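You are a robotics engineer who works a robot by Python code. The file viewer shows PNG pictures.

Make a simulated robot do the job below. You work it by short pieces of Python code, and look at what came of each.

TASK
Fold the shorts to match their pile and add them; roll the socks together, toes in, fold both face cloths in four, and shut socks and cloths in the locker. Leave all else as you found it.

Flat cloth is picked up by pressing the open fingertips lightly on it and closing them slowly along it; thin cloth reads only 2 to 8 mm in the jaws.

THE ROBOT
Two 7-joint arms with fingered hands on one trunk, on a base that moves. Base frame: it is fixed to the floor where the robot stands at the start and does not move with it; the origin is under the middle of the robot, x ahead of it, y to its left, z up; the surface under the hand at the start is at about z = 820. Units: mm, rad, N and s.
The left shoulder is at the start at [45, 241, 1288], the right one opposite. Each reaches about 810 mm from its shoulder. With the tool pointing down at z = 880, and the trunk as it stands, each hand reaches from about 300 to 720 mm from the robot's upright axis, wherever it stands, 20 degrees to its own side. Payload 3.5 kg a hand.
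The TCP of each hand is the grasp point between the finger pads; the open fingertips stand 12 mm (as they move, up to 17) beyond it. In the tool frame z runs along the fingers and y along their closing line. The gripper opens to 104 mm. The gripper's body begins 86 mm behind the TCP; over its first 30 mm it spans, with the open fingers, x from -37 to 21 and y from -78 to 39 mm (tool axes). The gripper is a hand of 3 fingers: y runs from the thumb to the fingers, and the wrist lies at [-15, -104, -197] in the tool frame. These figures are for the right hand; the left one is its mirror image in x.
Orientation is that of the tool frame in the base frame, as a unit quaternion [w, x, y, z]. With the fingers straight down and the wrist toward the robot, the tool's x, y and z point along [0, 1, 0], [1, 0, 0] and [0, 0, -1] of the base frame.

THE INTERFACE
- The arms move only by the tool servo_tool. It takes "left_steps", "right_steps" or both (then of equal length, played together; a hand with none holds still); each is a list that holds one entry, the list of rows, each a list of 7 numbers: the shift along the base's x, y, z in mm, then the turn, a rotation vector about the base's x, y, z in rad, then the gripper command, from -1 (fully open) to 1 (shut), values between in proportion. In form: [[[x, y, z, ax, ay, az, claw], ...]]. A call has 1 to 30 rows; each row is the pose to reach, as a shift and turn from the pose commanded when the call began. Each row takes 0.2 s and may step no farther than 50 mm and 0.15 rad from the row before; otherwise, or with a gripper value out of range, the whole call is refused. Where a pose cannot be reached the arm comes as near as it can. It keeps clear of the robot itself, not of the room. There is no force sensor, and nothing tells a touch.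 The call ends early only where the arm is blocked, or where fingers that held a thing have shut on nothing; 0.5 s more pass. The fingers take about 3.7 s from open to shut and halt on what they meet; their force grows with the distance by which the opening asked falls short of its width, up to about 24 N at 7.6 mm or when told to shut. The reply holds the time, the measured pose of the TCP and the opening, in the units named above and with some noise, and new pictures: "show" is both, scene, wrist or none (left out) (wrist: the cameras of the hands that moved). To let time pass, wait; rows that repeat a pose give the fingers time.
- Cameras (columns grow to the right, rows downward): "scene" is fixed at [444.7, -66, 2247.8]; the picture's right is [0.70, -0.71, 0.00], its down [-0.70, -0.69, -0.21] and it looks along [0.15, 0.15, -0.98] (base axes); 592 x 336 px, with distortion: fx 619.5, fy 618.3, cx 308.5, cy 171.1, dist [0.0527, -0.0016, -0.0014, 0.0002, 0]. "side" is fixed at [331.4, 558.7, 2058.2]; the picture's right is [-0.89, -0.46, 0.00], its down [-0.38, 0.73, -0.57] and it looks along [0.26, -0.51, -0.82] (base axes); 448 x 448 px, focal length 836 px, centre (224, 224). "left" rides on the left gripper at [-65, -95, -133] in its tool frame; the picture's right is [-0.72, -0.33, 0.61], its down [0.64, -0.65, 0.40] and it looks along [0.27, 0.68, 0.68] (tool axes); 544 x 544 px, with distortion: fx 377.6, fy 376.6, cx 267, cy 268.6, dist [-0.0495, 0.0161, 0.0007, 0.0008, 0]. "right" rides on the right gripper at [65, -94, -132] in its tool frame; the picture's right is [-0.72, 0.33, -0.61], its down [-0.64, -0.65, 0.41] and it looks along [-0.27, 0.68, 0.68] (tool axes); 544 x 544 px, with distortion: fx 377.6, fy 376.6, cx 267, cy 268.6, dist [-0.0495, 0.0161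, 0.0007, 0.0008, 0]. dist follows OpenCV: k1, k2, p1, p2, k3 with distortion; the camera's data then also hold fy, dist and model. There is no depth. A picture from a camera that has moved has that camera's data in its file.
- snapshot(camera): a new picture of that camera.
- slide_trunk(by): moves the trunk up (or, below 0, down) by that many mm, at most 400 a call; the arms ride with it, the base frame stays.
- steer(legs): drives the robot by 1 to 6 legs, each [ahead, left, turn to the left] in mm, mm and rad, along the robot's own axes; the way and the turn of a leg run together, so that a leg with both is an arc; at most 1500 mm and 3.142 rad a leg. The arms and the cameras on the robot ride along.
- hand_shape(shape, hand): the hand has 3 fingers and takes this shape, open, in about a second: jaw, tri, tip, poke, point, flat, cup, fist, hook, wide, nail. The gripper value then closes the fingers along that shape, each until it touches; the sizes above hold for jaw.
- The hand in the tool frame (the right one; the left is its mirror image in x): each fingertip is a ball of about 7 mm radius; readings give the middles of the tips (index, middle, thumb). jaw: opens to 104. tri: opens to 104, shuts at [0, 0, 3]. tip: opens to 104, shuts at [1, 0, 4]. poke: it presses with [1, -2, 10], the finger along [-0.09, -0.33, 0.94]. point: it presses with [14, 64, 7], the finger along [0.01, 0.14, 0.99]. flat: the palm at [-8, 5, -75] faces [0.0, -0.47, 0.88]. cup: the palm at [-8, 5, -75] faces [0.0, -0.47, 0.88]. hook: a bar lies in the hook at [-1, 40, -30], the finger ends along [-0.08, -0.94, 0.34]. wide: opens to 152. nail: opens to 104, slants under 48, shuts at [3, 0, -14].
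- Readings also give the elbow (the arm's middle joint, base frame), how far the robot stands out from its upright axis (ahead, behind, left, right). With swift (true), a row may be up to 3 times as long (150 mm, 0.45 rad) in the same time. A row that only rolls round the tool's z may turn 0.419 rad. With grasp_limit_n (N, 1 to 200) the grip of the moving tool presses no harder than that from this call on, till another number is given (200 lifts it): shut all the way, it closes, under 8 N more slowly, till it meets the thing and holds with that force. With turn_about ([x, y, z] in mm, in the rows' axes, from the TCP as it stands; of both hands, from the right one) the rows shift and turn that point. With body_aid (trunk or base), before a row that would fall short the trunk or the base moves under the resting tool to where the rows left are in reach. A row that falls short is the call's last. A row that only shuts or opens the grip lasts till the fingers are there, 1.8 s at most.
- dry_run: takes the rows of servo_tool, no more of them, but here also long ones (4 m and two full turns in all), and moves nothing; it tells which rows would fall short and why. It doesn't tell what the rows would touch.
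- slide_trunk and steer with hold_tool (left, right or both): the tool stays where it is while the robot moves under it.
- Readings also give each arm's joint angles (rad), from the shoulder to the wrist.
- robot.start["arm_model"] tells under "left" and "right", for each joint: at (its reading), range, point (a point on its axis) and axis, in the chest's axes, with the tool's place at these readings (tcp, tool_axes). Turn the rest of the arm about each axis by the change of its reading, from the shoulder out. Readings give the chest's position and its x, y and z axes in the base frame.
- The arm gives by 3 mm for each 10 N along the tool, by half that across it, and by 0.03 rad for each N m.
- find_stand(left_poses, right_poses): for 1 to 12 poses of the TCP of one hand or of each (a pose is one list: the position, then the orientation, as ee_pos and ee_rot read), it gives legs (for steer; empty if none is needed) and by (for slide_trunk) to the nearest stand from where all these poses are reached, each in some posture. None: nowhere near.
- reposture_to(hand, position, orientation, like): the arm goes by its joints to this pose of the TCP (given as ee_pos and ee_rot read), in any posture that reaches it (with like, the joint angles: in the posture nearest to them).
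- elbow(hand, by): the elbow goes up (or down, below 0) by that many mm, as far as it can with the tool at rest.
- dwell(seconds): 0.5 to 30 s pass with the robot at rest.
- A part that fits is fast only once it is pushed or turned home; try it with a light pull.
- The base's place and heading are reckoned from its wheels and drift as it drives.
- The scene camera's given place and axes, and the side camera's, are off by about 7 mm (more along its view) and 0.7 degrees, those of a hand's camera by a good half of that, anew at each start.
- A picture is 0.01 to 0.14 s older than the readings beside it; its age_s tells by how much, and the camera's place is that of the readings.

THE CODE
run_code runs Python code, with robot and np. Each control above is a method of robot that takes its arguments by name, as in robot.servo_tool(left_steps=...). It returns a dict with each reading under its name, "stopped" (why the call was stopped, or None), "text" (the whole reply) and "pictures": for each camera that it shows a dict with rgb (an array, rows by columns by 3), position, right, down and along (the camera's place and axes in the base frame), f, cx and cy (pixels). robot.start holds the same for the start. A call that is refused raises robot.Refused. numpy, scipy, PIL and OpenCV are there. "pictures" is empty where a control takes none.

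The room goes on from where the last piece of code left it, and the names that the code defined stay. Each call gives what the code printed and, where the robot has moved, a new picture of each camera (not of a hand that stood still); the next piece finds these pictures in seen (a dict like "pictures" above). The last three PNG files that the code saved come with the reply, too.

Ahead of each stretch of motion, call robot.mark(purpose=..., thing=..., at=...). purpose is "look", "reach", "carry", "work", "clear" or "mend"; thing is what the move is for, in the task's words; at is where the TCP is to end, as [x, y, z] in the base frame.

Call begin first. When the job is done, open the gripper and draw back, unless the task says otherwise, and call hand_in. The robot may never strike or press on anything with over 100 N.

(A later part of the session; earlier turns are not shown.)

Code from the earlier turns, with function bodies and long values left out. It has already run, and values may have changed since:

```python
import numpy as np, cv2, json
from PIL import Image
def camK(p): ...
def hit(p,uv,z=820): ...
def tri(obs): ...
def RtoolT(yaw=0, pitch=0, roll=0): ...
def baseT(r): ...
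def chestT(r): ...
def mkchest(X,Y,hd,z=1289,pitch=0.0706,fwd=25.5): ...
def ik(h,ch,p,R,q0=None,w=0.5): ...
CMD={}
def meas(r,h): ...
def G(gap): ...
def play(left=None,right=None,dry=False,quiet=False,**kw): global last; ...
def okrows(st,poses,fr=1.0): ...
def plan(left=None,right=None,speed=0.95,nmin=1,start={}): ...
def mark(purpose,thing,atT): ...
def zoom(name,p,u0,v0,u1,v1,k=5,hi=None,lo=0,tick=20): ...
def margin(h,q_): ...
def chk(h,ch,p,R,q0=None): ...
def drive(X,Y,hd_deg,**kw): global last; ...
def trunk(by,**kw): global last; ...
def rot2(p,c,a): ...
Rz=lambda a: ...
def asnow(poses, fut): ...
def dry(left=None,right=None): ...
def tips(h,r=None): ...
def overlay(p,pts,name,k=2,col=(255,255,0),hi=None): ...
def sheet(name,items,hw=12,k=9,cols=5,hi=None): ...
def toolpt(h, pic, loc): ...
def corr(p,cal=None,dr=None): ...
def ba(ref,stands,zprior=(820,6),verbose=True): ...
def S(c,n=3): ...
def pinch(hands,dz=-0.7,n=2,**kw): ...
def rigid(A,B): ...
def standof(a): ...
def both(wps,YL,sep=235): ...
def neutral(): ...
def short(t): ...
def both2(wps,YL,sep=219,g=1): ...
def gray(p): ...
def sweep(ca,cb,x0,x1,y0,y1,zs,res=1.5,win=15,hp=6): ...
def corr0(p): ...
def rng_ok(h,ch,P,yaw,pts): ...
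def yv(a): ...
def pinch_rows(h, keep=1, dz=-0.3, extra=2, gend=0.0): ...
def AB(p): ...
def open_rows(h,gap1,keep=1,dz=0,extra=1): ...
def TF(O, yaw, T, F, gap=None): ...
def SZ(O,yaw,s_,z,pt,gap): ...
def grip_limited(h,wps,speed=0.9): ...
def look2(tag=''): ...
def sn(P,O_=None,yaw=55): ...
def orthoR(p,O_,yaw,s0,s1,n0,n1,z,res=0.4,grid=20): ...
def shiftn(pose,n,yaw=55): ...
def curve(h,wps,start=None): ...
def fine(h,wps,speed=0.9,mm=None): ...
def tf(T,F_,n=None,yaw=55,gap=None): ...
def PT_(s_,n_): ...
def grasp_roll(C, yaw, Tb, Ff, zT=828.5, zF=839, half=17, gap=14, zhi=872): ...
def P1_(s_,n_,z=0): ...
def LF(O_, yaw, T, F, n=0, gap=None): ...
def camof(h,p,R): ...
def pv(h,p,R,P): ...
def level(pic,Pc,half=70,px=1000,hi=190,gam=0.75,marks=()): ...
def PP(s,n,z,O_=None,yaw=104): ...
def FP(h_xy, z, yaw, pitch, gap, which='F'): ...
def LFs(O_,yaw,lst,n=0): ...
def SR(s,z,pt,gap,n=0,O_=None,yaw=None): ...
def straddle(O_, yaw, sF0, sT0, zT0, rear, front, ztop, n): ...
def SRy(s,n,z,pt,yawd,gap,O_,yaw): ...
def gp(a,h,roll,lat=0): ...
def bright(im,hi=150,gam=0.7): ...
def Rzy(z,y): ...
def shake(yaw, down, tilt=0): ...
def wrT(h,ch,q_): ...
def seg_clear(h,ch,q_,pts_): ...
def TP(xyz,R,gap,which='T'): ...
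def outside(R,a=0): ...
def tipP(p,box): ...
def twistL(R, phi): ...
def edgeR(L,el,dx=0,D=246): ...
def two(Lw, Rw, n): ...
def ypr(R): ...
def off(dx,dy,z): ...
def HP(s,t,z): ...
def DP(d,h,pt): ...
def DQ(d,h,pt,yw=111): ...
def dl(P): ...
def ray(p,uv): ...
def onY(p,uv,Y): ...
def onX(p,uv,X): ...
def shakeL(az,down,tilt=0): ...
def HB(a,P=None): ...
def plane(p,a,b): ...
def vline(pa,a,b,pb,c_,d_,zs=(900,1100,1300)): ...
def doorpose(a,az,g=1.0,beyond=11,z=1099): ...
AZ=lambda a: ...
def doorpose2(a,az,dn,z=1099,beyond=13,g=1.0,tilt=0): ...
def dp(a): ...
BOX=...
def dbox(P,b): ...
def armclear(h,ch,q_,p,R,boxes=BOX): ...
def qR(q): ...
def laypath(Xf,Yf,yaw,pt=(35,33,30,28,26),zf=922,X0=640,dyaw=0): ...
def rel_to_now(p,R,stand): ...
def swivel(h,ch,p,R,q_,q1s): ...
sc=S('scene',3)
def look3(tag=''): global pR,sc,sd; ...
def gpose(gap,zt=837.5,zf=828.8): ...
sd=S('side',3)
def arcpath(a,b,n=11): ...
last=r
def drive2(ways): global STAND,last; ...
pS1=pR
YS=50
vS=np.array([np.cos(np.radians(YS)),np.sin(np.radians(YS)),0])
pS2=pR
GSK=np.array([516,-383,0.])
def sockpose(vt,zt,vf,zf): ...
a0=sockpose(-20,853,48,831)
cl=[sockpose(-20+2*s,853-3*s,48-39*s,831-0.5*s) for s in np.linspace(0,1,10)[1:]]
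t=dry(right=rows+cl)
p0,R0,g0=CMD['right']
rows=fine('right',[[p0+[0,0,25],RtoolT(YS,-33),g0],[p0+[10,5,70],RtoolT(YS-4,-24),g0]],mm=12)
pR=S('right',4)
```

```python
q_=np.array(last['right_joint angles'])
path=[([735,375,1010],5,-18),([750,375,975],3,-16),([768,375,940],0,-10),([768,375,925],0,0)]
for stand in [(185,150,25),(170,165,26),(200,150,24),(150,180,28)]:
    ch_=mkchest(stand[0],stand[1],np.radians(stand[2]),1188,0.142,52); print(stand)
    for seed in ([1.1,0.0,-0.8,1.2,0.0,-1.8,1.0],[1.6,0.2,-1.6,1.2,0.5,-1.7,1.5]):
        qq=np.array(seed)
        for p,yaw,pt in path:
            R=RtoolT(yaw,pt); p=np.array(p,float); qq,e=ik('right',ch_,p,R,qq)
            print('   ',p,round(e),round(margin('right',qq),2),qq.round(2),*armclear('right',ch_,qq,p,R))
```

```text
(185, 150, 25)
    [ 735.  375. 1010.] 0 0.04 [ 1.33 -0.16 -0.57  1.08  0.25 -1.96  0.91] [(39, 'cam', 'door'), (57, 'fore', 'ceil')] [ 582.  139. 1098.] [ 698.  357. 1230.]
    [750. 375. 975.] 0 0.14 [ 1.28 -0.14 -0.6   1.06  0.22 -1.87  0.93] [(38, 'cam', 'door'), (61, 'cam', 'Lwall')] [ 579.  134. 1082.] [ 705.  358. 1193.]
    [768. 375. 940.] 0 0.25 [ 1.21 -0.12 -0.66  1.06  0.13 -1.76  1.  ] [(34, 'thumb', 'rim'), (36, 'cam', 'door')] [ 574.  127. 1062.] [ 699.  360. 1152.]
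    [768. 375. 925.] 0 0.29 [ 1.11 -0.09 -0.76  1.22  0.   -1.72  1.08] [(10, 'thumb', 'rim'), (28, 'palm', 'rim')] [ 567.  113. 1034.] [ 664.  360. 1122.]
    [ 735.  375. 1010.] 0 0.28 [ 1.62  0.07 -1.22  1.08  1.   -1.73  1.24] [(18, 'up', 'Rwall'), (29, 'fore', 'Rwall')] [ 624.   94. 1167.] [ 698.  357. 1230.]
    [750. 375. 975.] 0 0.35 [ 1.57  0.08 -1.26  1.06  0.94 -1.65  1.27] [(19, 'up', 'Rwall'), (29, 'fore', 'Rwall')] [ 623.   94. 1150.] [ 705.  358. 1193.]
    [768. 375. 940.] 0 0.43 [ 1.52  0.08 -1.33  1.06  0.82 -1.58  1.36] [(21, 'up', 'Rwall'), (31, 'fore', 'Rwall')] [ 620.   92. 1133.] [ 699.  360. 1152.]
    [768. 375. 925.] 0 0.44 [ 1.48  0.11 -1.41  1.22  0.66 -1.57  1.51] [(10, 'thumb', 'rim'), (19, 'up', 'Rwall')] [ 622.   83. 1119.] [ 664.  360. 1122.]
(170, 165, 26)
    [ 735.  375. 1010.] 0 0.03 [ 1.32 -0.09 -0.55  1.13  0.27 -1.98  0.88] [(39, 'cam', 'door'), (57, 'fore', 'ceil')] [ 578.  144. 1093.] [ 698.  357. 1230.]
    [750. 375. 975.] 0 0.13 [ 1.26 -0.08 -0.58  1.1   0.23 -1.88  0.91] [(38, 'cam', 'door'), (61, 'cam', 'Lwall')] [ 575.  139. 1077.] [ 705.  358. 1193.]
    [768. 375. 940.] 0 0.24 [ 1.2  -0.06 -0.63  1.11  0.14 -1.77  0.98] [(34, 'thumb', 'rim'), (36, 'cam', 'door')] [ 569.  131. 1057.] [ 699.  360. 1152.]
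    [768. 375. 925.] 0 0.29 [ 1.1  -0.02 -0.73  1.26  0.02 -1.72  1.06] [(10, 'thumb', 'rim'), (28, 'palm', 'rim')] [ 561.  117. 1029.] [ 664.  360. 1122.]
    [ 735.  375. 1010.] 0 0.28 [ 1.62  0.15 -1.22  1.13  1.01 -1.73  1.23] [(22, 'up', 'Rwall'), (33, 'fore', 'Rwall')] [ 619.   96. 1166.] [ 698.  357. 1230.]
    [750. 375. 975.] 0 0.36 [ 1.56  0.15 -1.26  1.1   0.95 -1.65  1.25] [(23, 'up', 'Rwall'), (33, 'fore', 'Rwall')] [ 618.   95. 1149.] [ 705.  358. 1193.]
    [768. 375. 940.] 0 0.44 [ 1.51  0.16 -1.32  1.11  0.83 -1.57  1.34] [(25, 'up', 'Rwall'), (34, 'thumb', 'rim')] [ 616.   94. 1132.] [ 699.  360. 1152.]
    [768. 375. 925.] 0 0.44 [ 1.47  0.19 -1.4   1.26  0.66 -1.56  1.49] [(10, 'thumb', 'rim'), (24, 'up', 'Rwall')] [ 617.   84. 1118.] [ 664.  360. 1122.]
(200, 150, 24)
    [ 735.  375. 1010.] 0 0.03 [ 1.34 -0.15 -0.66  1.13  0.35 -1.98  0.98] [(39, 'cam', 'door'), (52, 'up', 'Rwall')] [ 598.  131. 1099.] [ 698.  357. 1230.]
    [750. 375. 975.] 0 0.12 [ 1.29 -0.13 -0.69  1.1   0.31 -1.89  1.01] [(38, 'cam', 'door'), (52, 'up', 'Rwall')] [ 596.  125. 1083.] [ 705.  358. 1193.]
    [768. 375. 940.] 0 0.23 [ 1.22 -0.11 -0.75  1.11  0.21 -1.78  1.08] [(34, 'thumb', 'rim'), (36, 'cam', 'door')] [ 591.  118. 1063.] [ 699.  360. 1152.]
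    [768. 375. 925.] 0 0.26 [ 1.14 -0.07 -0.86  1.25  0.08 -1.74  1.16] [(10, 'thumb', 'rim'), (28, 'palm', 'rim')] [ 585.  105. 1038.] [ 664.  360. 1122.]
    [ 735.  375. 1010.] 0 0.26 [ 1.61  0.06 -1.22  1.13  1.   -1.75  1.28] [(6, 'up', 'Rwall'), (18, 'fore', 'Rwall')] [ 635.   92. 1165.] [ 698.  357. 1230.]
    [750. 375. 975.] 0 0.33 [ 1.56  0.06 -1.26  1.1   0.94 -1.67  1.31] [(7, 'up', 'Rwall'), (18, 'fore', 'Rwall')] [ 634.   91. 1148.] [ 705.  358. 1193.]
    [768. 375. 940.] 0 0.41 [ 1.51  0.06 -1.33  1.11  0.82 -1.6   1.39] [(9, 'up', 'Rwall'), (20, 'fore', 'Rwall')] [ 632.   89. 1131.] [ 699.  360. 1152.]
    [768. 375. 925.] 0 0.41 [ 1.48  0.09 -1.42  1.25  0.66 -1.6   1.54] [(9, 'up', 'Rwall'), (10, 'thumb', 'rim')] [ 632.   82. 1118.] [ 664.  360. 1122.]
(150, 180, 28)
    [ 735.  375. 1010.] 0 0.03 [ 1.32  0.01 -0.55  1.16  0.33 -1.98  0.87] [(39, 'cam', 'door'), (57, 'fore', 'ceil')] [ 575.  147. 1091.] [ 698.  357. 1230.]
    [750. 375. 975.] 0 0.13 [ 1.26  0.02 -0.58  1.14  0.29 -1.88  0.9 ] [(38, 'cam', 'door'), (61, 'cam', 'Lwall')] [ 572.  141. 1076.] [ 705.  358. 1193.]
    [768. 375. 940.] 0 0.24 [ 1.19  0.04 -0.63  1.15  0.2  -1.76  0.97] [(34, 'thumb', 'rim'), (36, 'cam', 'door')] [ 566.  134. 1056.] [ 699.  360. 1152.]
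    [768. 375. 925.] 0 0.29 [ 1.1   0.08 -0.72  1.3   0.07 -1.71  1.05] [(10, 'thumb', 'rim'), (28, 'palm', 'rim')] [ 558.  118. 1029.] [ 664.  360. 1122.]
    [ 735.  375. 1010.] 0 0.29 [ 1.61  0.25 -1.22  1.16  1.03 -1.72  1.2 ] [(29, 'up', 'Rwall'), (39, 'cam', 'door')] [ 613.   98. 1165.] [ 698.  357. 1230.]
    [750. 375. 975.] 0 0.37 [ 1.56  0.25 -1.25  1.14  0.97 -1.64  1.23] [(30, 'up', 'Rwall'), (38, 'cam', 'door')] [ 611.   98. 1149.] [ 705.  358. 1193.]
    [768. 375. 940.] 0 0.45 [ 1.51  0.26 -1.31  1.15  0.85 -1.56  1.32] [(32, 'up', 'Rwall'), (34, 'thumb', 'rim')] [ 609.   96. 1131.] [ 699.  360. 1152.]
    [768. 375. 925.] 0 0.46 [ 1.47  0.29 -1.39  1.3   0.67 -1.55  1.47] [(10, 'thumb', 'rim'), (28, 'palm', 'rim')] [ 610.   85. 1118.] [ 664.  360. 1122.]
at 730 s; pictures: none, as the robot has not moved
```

```python
LS3=(150,175,28); g0=CMD['right'][2]
pp,RR=rel_to_now([735,375,1015],RtoolT(6,-17),LS3); print(pp.round(),ypr(RR))
b0=baseT(last); c_,s_=np.cos(-b0[2]),np.sin(-b0[2]); d_=pp[:2]-b0[:2]; ab=np.array([c_*d_[0]-s_*d_[1],s_*d_[0]+c_*d_[1]])
P_=arcpath((b0[0],b0[1],np.degrees(b0[2])),(35,175,28))
hp=[(int(x+np.cos(h)*ab[0]-np.sin(h)*ab[1]),int(y+np.sin(h)*ab[0]+np.cos(h)*ab[1])) for x,y,h in P_]; print(hp)
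assert max(h[0] for h in hp)<650
pl_=plan(right=[[[535,-360,975],RtoolT(25,-20),g0],[pp,RR,g0]],nmin=13); t=dry(**pl_); assert 'short' not in t,t
play(**pl_)
drive2([(35,175,28)])
look3(); zoom('b.png',sd,40,190,260,400,5,130); zoom('c.png',sc,270,60,440,230,6,130)
```

```text
[ 554. -307. 1015.] [-21.54163376 -17.           0.        ]
[(553, -306), (574, -240), (592, -174), (607, -106), (619, -38), (627, 30), (632, 99), (634, 168), (633, 237), (628, 306), (620, 375)]
L [ 78.3 150.9 500.8] ypr [ 46.9 -29.  -20.4] err [ 0.1 -0.3 -0.1] gap 33.1 q [-0.45  0.3   0.2   1.21  0.99 -0.5   0.21] elb [-129.  119.  933.]
R [ 553.2 -307.2 1014.8] ypr [-21.5 -17.1  -0.1] err [-0.3 -0.5 -0.2] gap 9.0 q [ 1.53  0.18 -1.03  1.12  0.84 -1.79  1.11] elb [ 311. -482. 1146.]
t 733.5 base [ -57.657 -213.472    0.008] chest [  -9.6 -215.4 1188.8]
L [-16.  548.8 500.5] ypr [ 74.2 -29.1 -20.6] err [0. 0. 0.] gap 33.1 q [-0.45  0.3   0.2   1.21  0.99 -0.5   0.21] elb [-185.  425.  933.]
R [ 617.   361.7 1014.8] ypr [  6.  -16.9  -0.1] err [0. 0. 0.] gap 9.4 q [ 1.53  0.18 -1.03  1.12  0.83 -1.79  1.11] elb [ 483.   94. 1146.]
t 736.6 base [ 30.317 158.436   0.483] chest [  75.1  183.8 1188.8]
at 737 s; pictures: scene, right, left, side, a.png, b.png, c.png
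```

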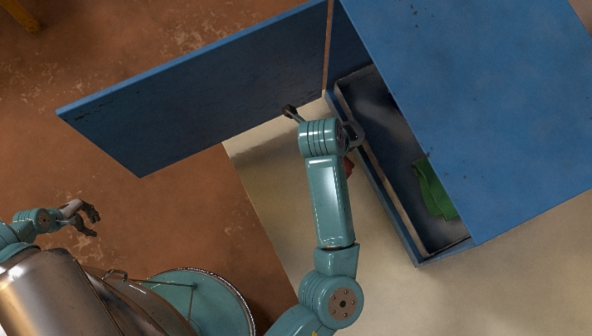

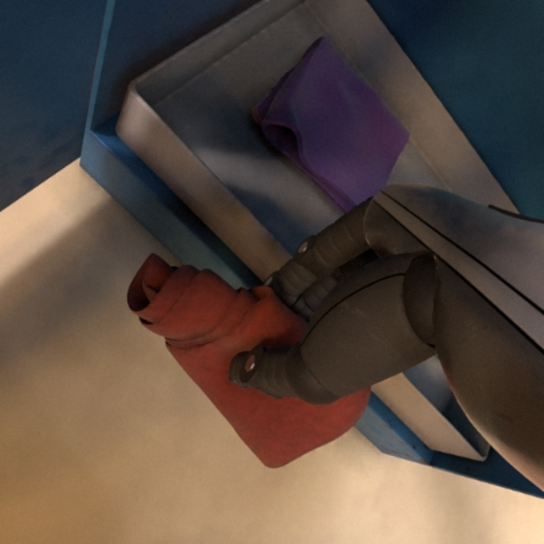

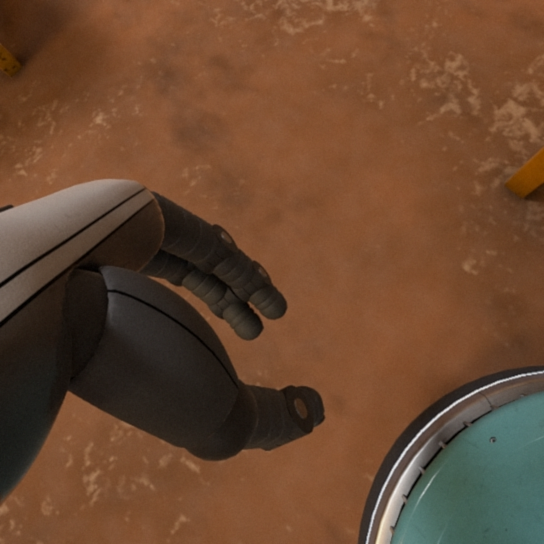

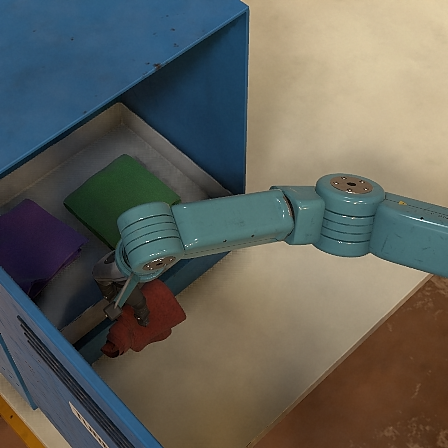

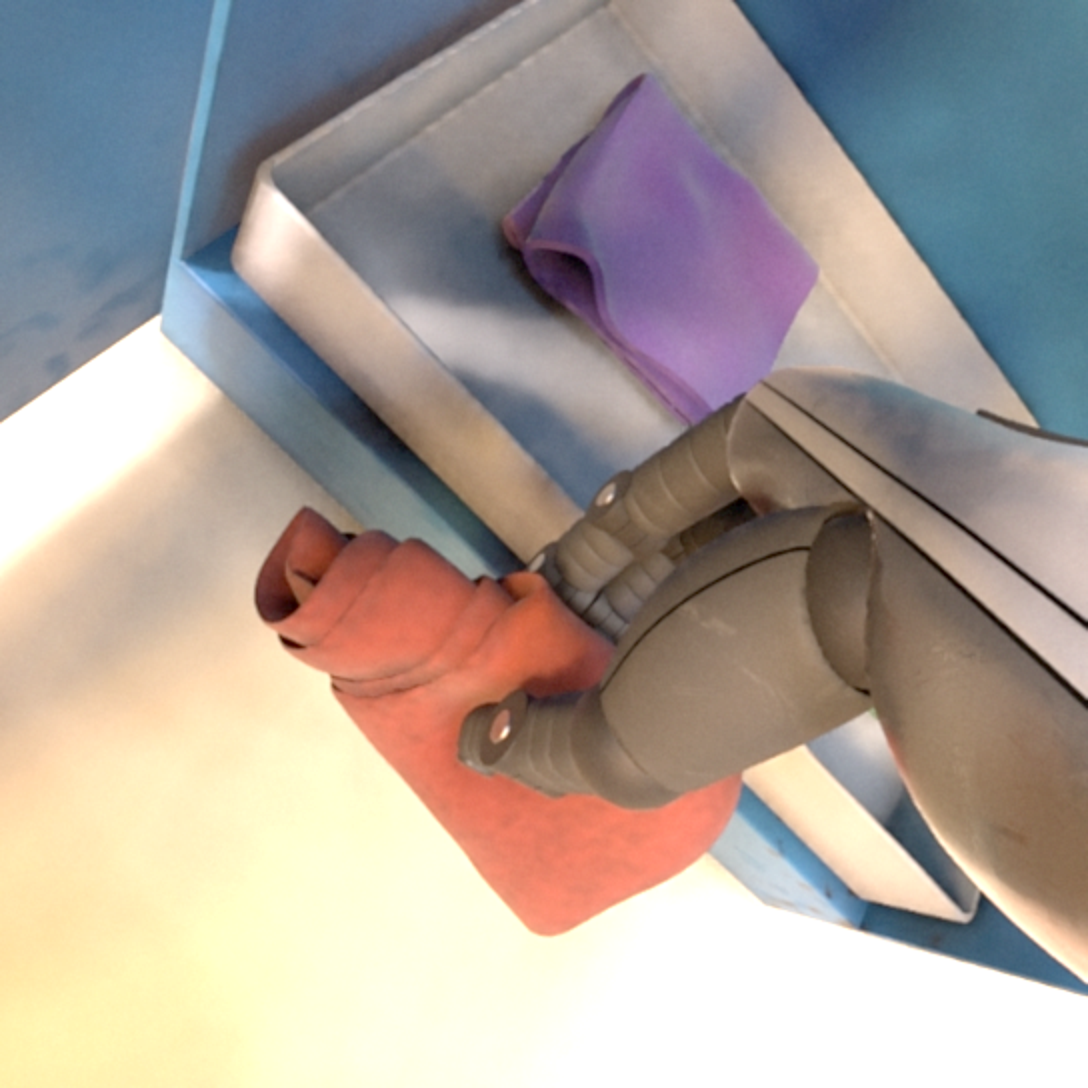

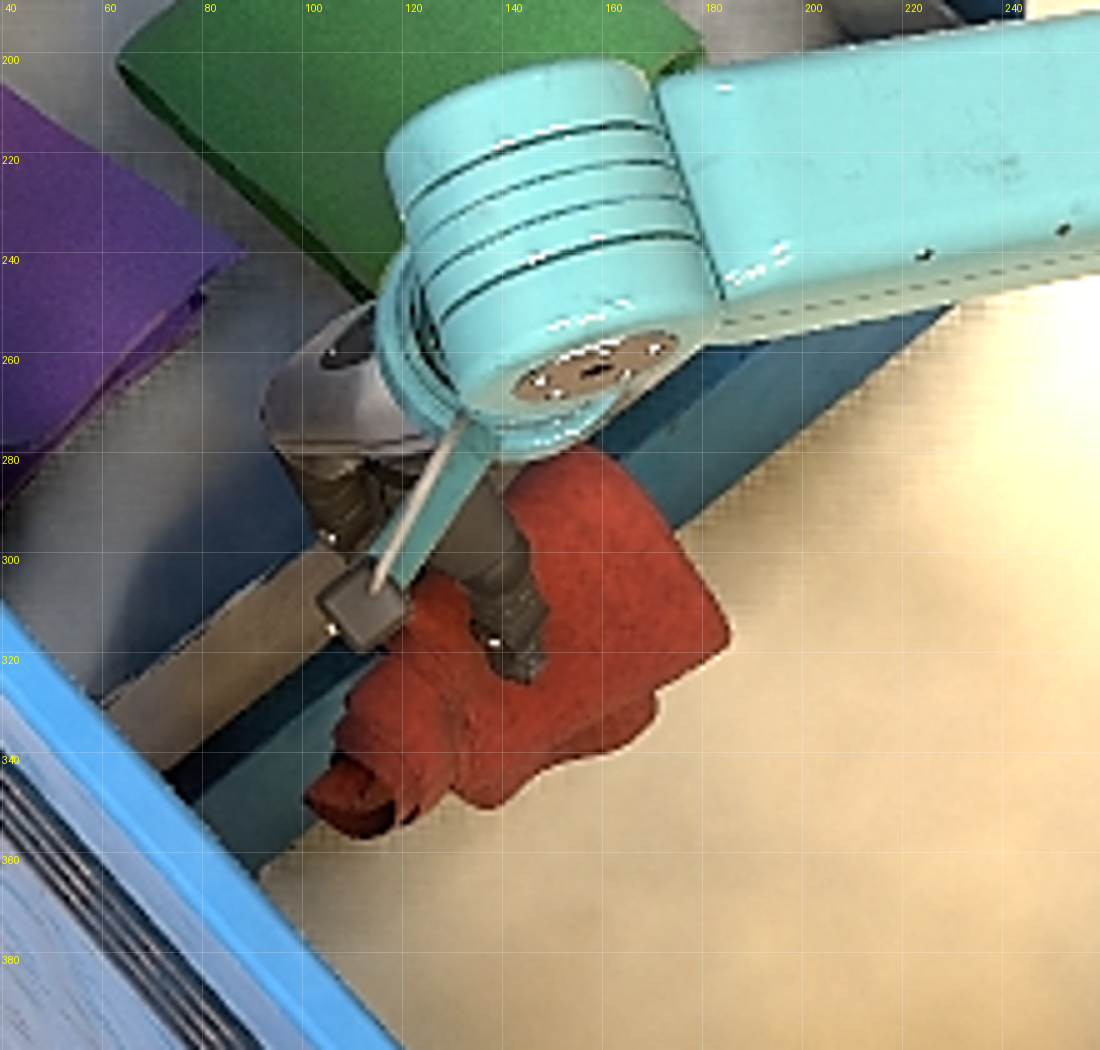

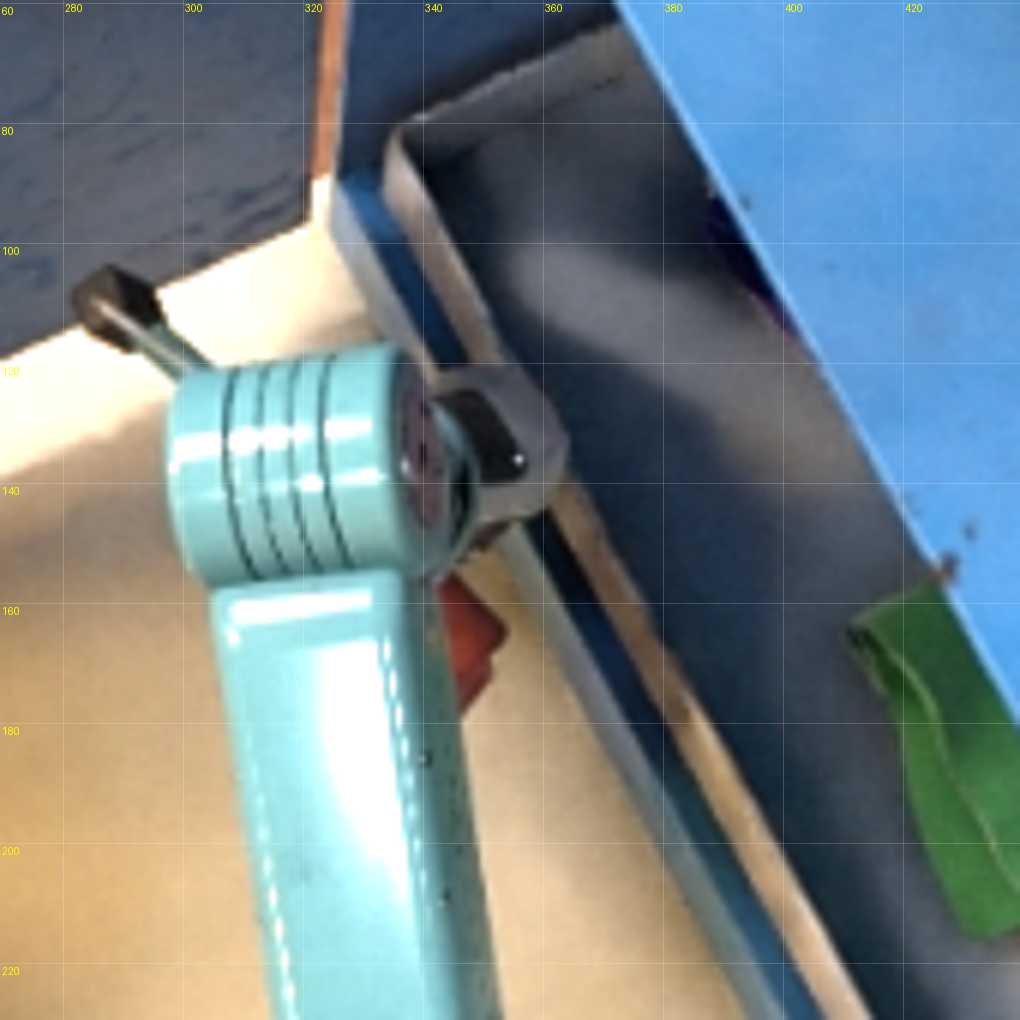

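```python
print('rim FL',hit(pR,(132,83),951).round(),'rim FR',hit(pR,(484,459),951).round(),'rim mid',hit(pR,(290,255),951).round(),'floor BL',hit(pR,(303,2),900).round())
print('base FL',hit(pR,(81,164),821).round(),'base FR',hit(pR,(383,452),821).round(),'plinth FR',hit(pR,(430,463),890).round())
print('purple FL',hit(pR,(253,116),908).round(),'front',hit(pR,(343,211),904).round())
P0,R0=meas(last,'right')
# offset of the side camera's readings, from the thumb tip
th=tips('right')[2]; c,v=ray(sd,(143,322)); s=(th-c)@v; oS2=th-(c+v*s); print('side offset',oS2.round())
sd2=dict(sd)
def triS(a,b):
    A=np.zeros((3,3));bb=np.zeros(3);L=[]
    for (c,v) in (ray(pR,a),(ray(sd,b)[0]+oS2,ray(sd,b)[1])):
        M=np.eye(3)-np.outer(v,v);A+=M;bb+=M@c;L.append((c,M))
    X=np.linalg.solve(A,bb); return (X-P0).round(),[round(float(np.linalg.norm(M@(X-c))),1) for c,M in L]
print('wide front',triS((274,468),(185,317)),'wide rear',triS((370,395),(155,279)),'core tip',triS((153,254),(101,349)))
for z in (940,950,960): print(z,'tail L',(hit(sd,(136,351),z)+oS2-P0).round(),'tail R',(hit(sd,(170,332),z)+oS2-P0).round())
```

```text
rim FL [702. 511. 951.] rim FR [713.  98. 951.] rim mid [704. 358. 951.] floor BL [976. 517. 900.]
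base FL [689. 526. 821.] base FR [703.  79. 821.] plinth FR [702.  85. 890.]
purple FL [802. 454. 908.] front [816. 332. 904.]
side offset [ -9.  22. -10.]
wide front (array([-32., -65., -39.]), [2.0, 2.0]) wide rear (array([ 15., -54.,  17.]), [1.0, 1.0]) core tip (array([  2.,  61., -23.]), [0.1, 0.1])
940 tail L [ -7.  12. -85.] tail R [-18. -45. -85.]
950 tail L [-11.  14. -75.] tail R [-22. -42. -75.]
960 tail L [-16.  17. -65.] tail R [-26. -39. -65.]
at 737 s; pictures: none, as the robot has not moved
```

```python
BOX['Rwall']=([701,79,821],[1012,86,1345]); BOX['rim']=([698,87,821],[707,530,951])
g0=CMD['right'][2]; p0=CMD['right'][0]
rows=fine('right',[[[p0[0],p0[1],999],RtoolT(9,-20),g0]],mm=8); play(right=rows,quiet=True)
b0=baseT(last); drive2([(b0[0]+120,b0[1]+16,np.degrees(b0[2]))])
print(armclear('right',chestT(last),np.array(last['right_joint angles']),*meas(last,'right')))
look3(); zoom('b.png',sd,0,190,200,390,5.5,120); zoom('c.png',sc,300,60,440,200,7,130)
```

```text
L [102.5 563.8 500.7] ypr [ 74.2 -29.1 -20.6] err [0. 0. 0.] gap 33.1 q [-0.45  0.3   0.2   1.21  0.99 -0.5   0.21] elb [-67. 440. 933.]
R [734.9 375.4 998.7] ypr [  8.8 -20.1  -0. ] err [0. 0. 0.] gap 9.4 q [ 1.54  0.18 -1.09  1.07  0.92 -1.73  1.05] elb [ 601.  107. 1148.]
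t 739.9 base [149.639 175.342   0.482] chest [ 193.2  198.3 1188.6]
([(42, 'cam', 'door'), (42, 'up', 'Rwall')], array([ 601.,  107., 1147.]), array([ 707.,  356., 1220.]))
at 744 s; pictures: scene, right, left, side, a.png, b.png, c.png
```

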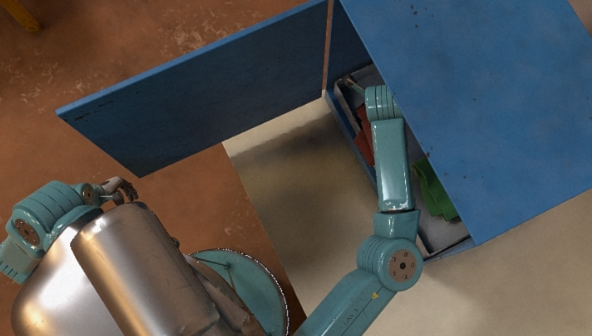

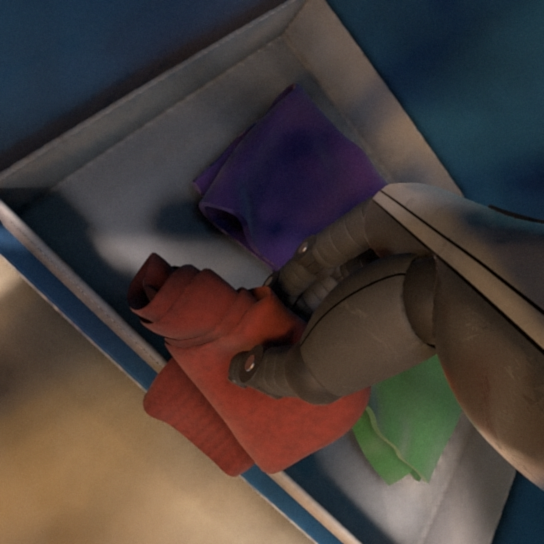

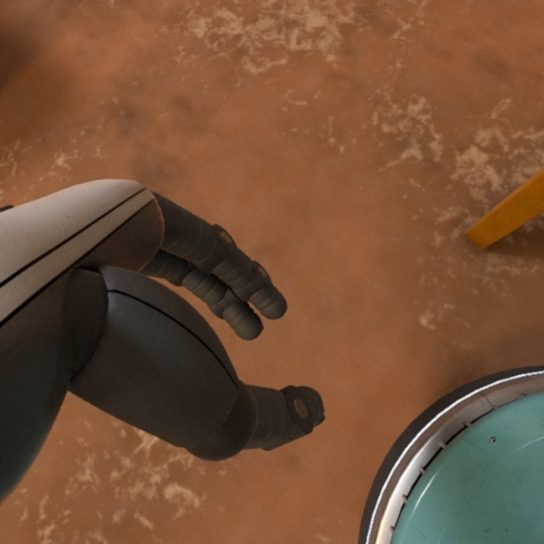

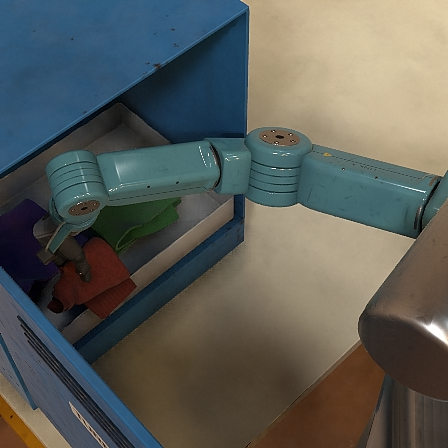

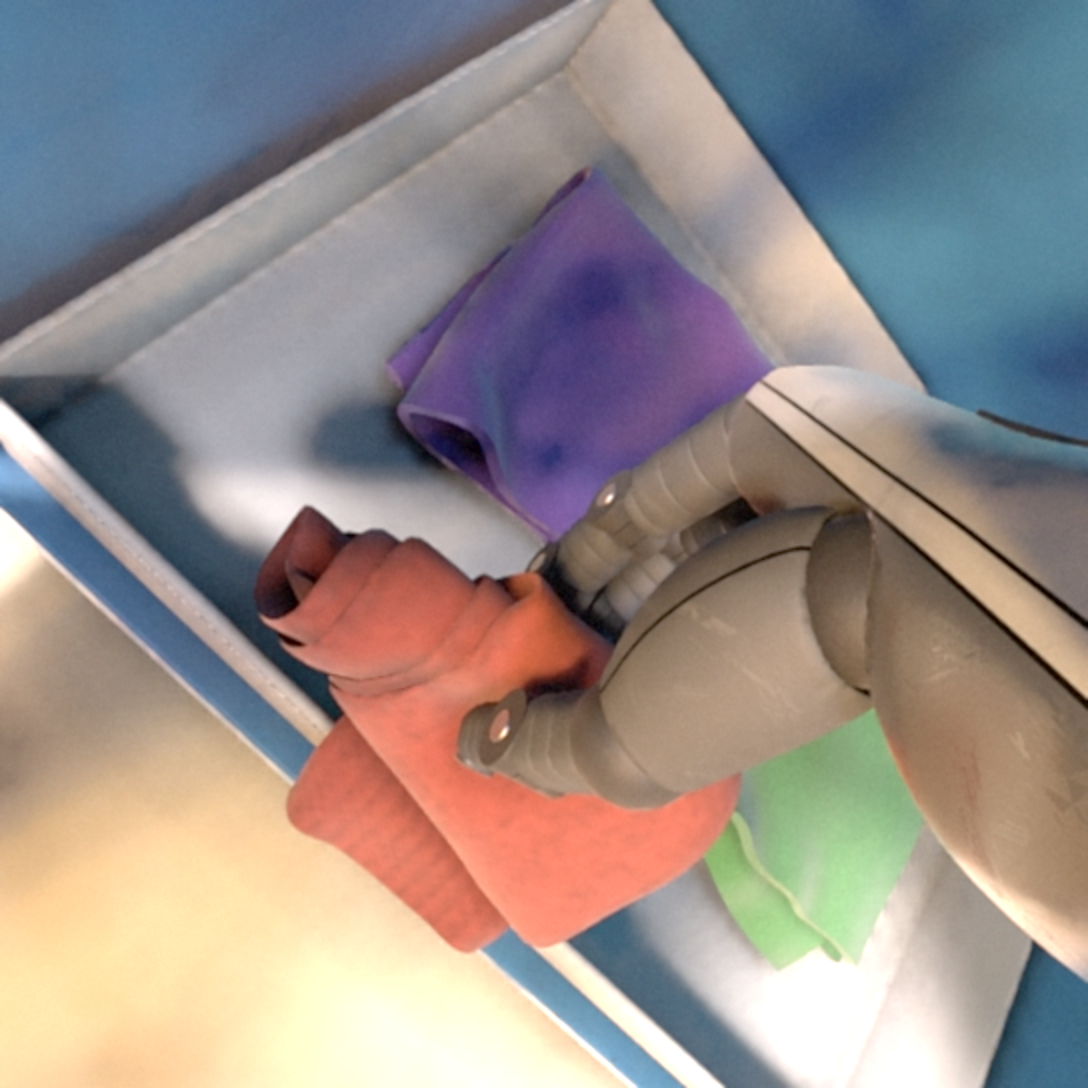

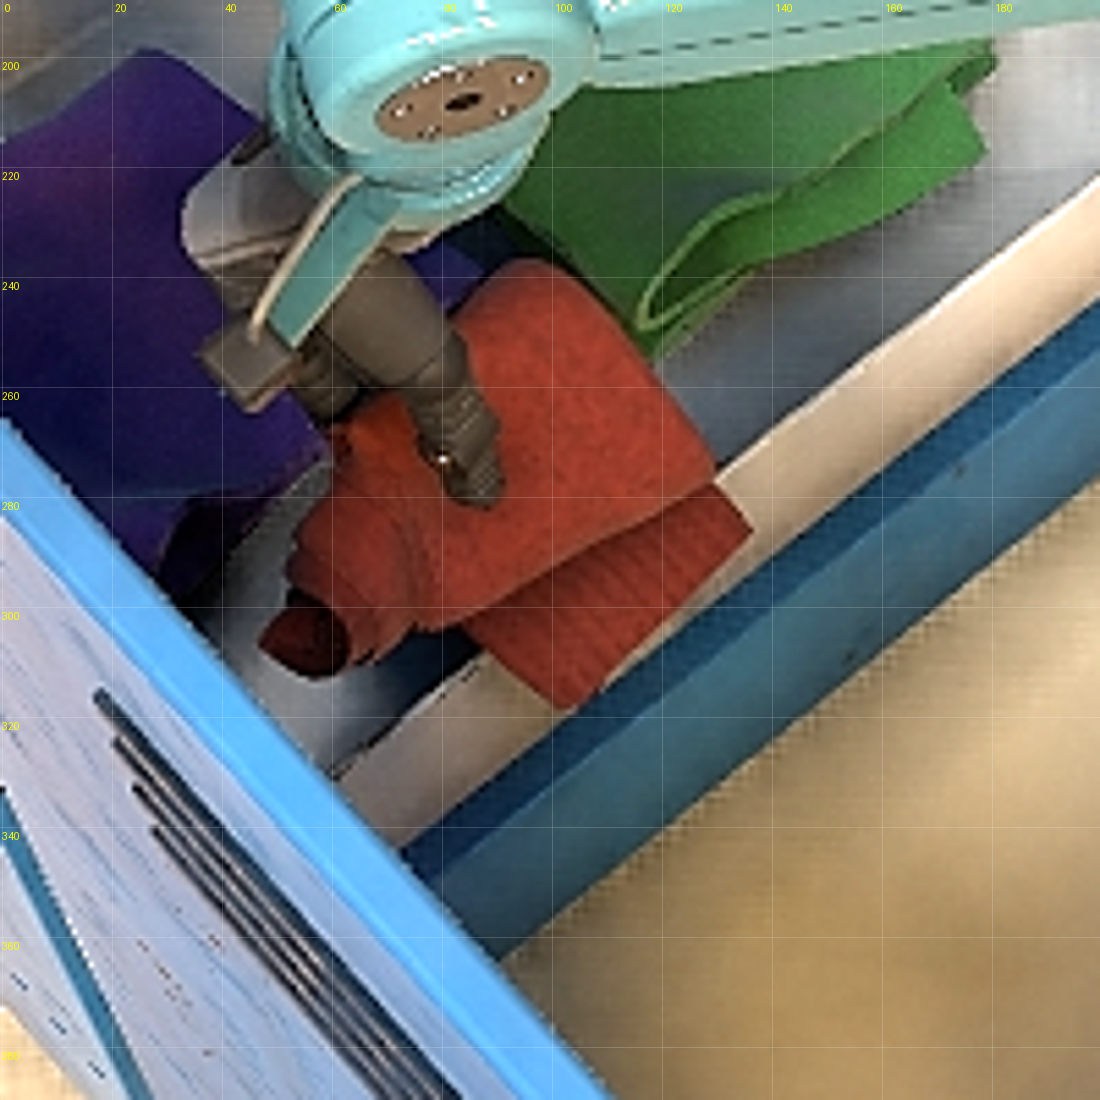

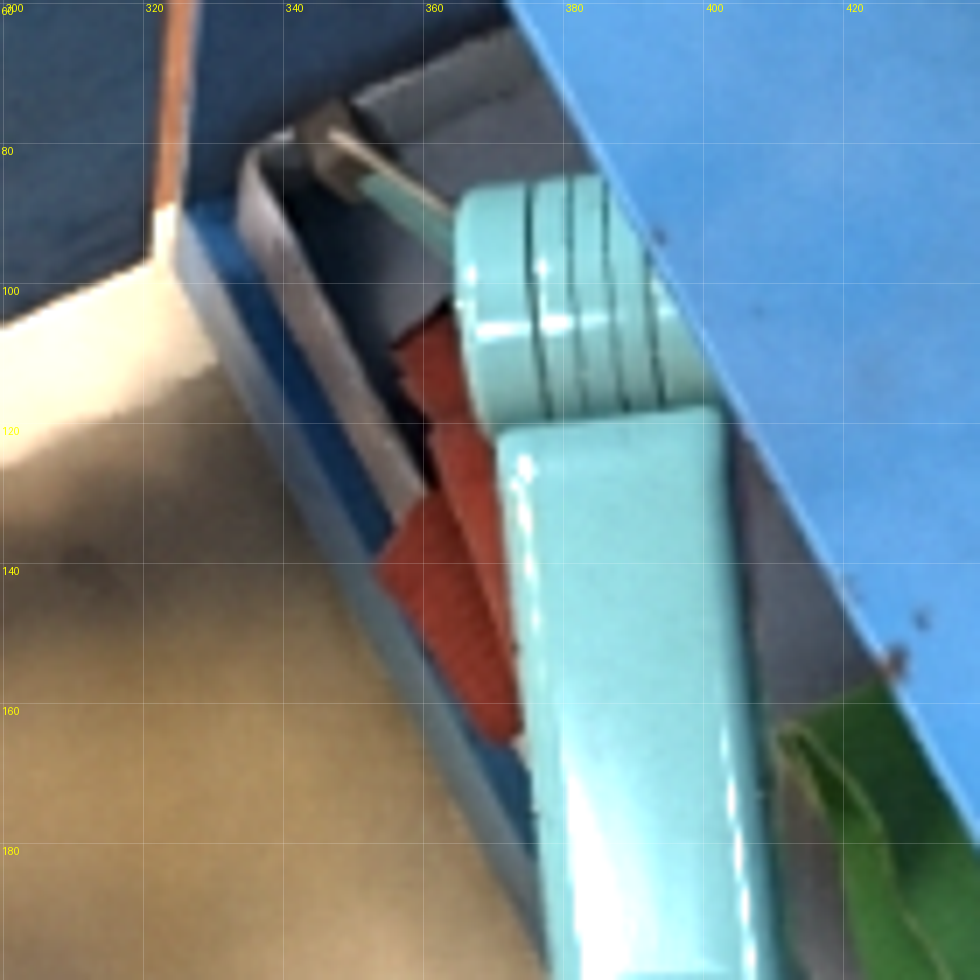

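```python
g0=CMD['right'][2]
wps=[[[745,378,985],RtoolT(12,-22),g0],[[746,380,955],RtoolT(13,-26),g0],[[746,380,932],RtoolT(13,-29),g0]]
rows=fine('right',wps,mm=9); t=dry(right=rows); print(t); assert 'short' not in t
ch=chestT(last); qq=np.array(last['right_joint angles'])
for p,R,_ in rows[::3]+[rows[-1]]:
    qq,e=ik('right',ch,p,R,qq); c_=armclear('right',ch,qq,p,R); print(p.round(),qq.round(2),c_[0])
    assert c_[0][0][0]>0
play(right=rows); print(tips('right').round(1))
print(armclear('right',chestT(last),np.array(last['right_joint angles']),*meas(last,'right')))
look3(); zoom('b.png',sd,0,190,200,390,5.5,100); zoom('c.png',sc,300,60,440,200,7,130)
```

```text
every row is in reach
[738. 376. 996.] [ 1.54  0.17 -1.09  1.03  0.93 -1.72  1.02] [(42, 'cam', 'door'), (43, 'up', 'Rwall')]
[745. 379. 978.] [ 1.54  0.13 -1.09  0.9   0.94 -1.66  0.91] [(41, 'cam', 'door'), (51, 'up', 'Rwall')]
[746. 380. 953.] [ 1.52  0.09 -1.09  0.76  0.96 -1.61  0.83] [(40, 'cam', 'door'), (55, 'thumb', 'rim')]
[746. 380. 932.] [ 1.52  0.04 -1.09  0.62  0.97 -1.57  0.76] [(37, 'thumb', 'rim'), (40, 'cam', 'door')]
[746. 380. 932.] [ 1.52  0.04 -1.09  0.62  0.97 -1.57  0.76] [(37, 'thumb', 'rim'), (40, 'cam', 'door')]
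L [102.9 563.8 500.8] ypr [ 74.1 -29.  -20.5] err [0.3 0.  0.1] gap 33.1 q [-0.45  0.3   0.2   1.21  0.99 -0.5   0.21] elb [-66. 441. 933.]
R [745.8 380.  932.1] ypr [ 12.9 -28.8  -0. ] err [-0.2 -0.   0.1] gap 9.8 q [ 1.51  0.04 -1.08  0.64  0.96 -1.58  0.77] elb [ 581.  145. 1139.]
t 746.1 base [150.049 175.38    0.482] chest [ 193.2  198.2 1188.7]
[[753.  388.  921.8]
 [758.1 371.8 922.3]
 [729.7 376.1 936.1]]
([(37, 'thumb', 'rim'), (40, 'cam', 'door')], array([ 581.,  146., 1139.]), array([ 752.,  366., 1156.]))
at 746 s; pictures: scene, right, side, a.png, b.png, c.png
```

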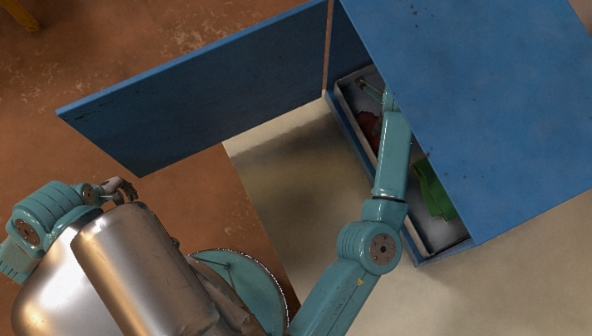

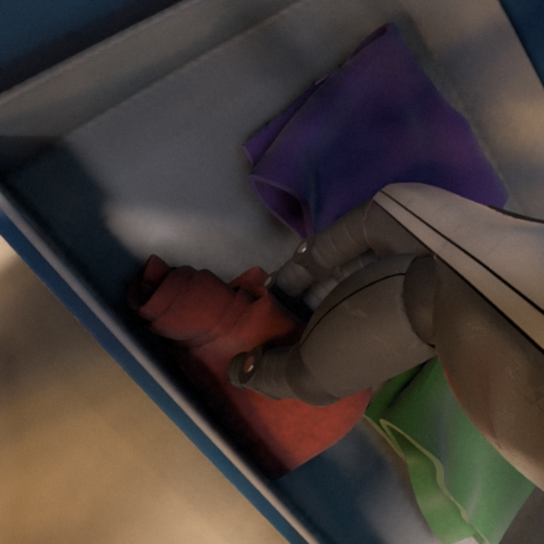

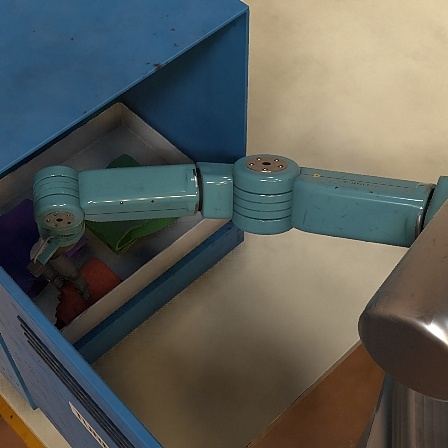

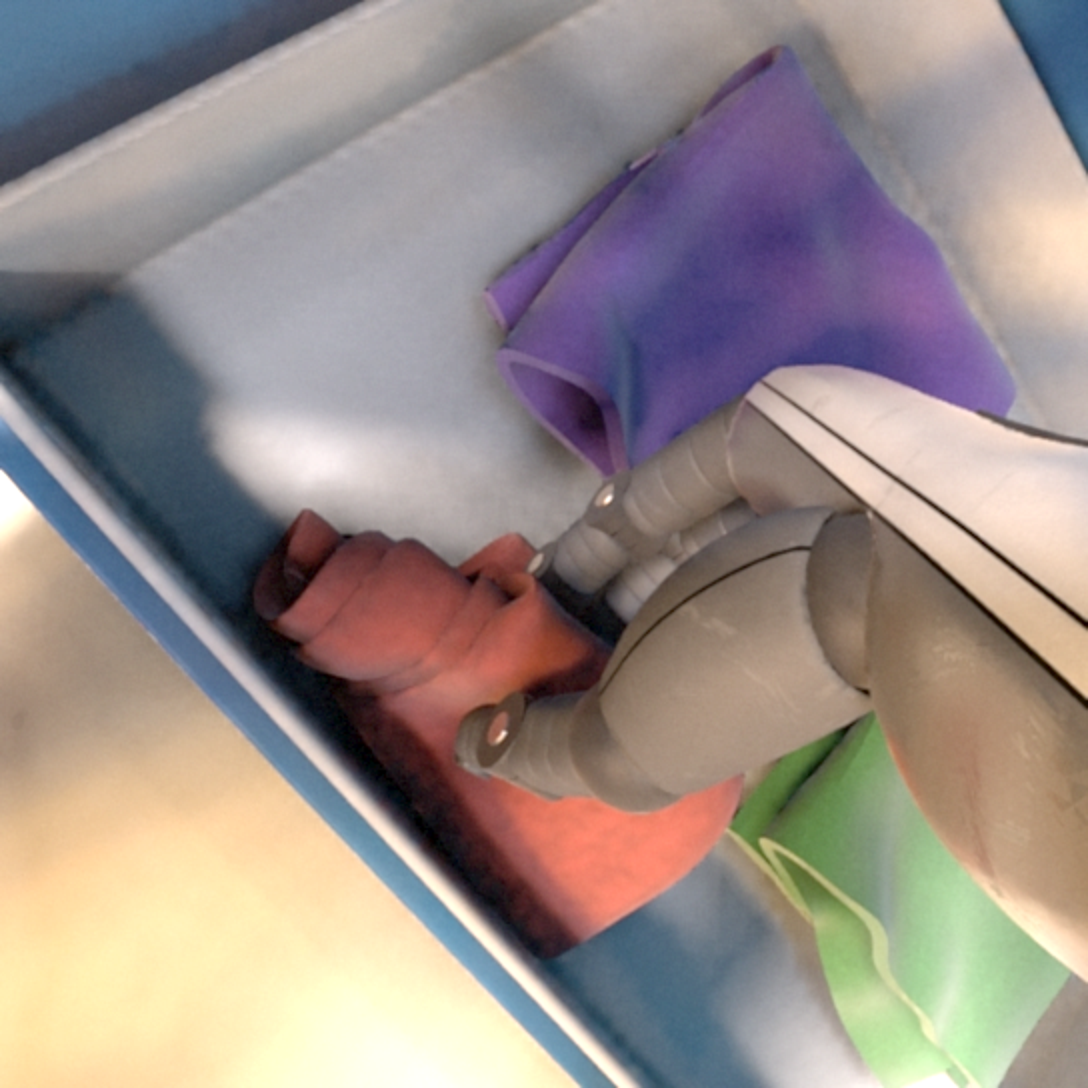

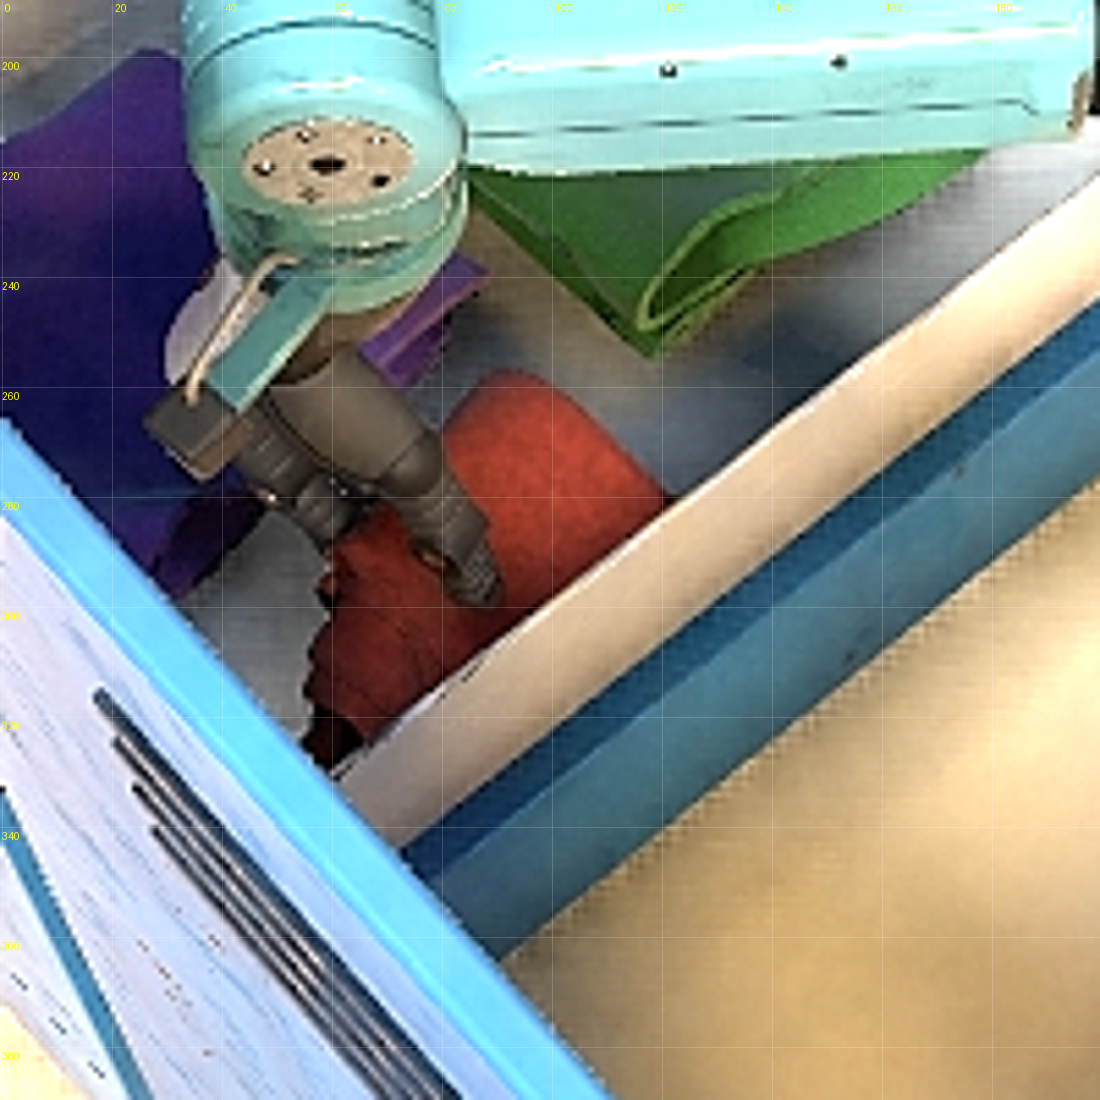

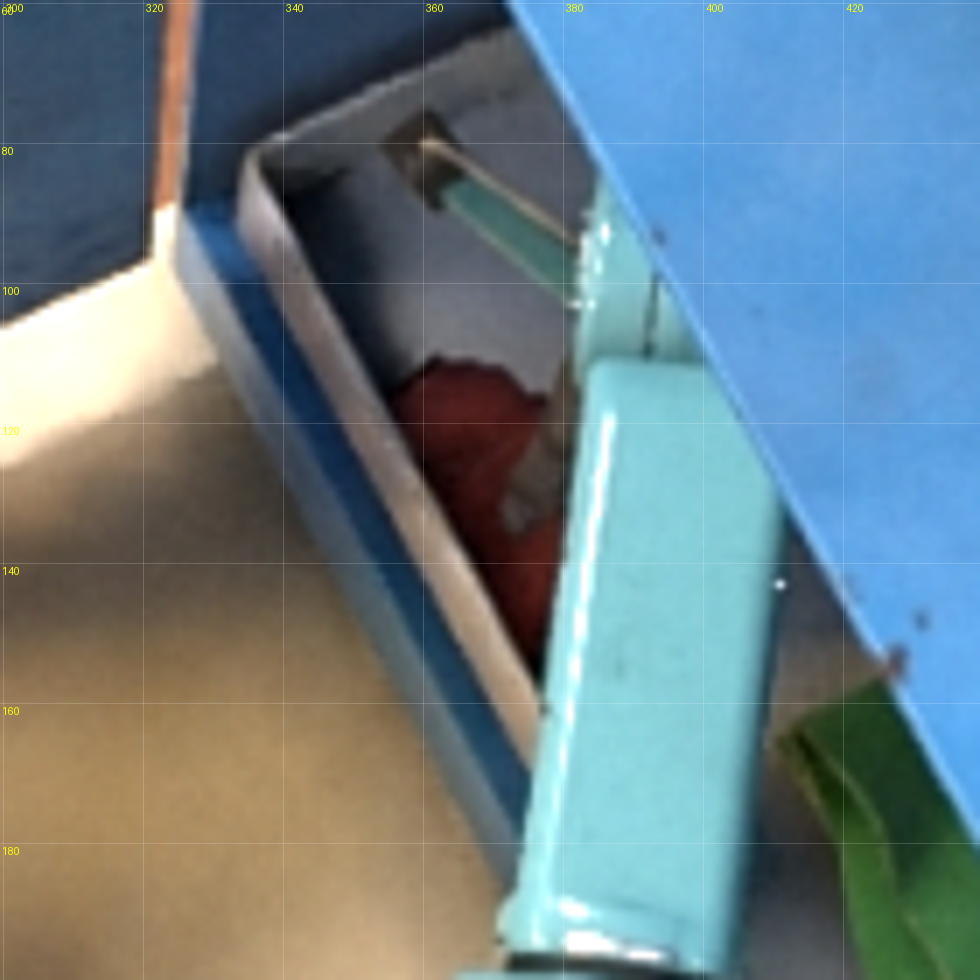

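```python
pR=S('right',10); im=pR['rgb'].astype(np.float32)
def gam(p,u0,v0,u1,v1,k,name,hi=110,g=0.55):
    im=(np.clip(p['rgb'][v0:v1,u0:u1].astype(np.float32)/hi,0,1)**g*255).astype(np.uint8)
    Image.fromarray(im).resize((int((u1-u0)*k),int((v1-v0)*k)),Image.BICUBIC).save(name)
gam(pR,110,230,390,500,4,'a.png'); gam(S('side',10),40,240,140,340,10,'b.png',90)
```

```text
at 746 s; pictures: a.png, b.png
```

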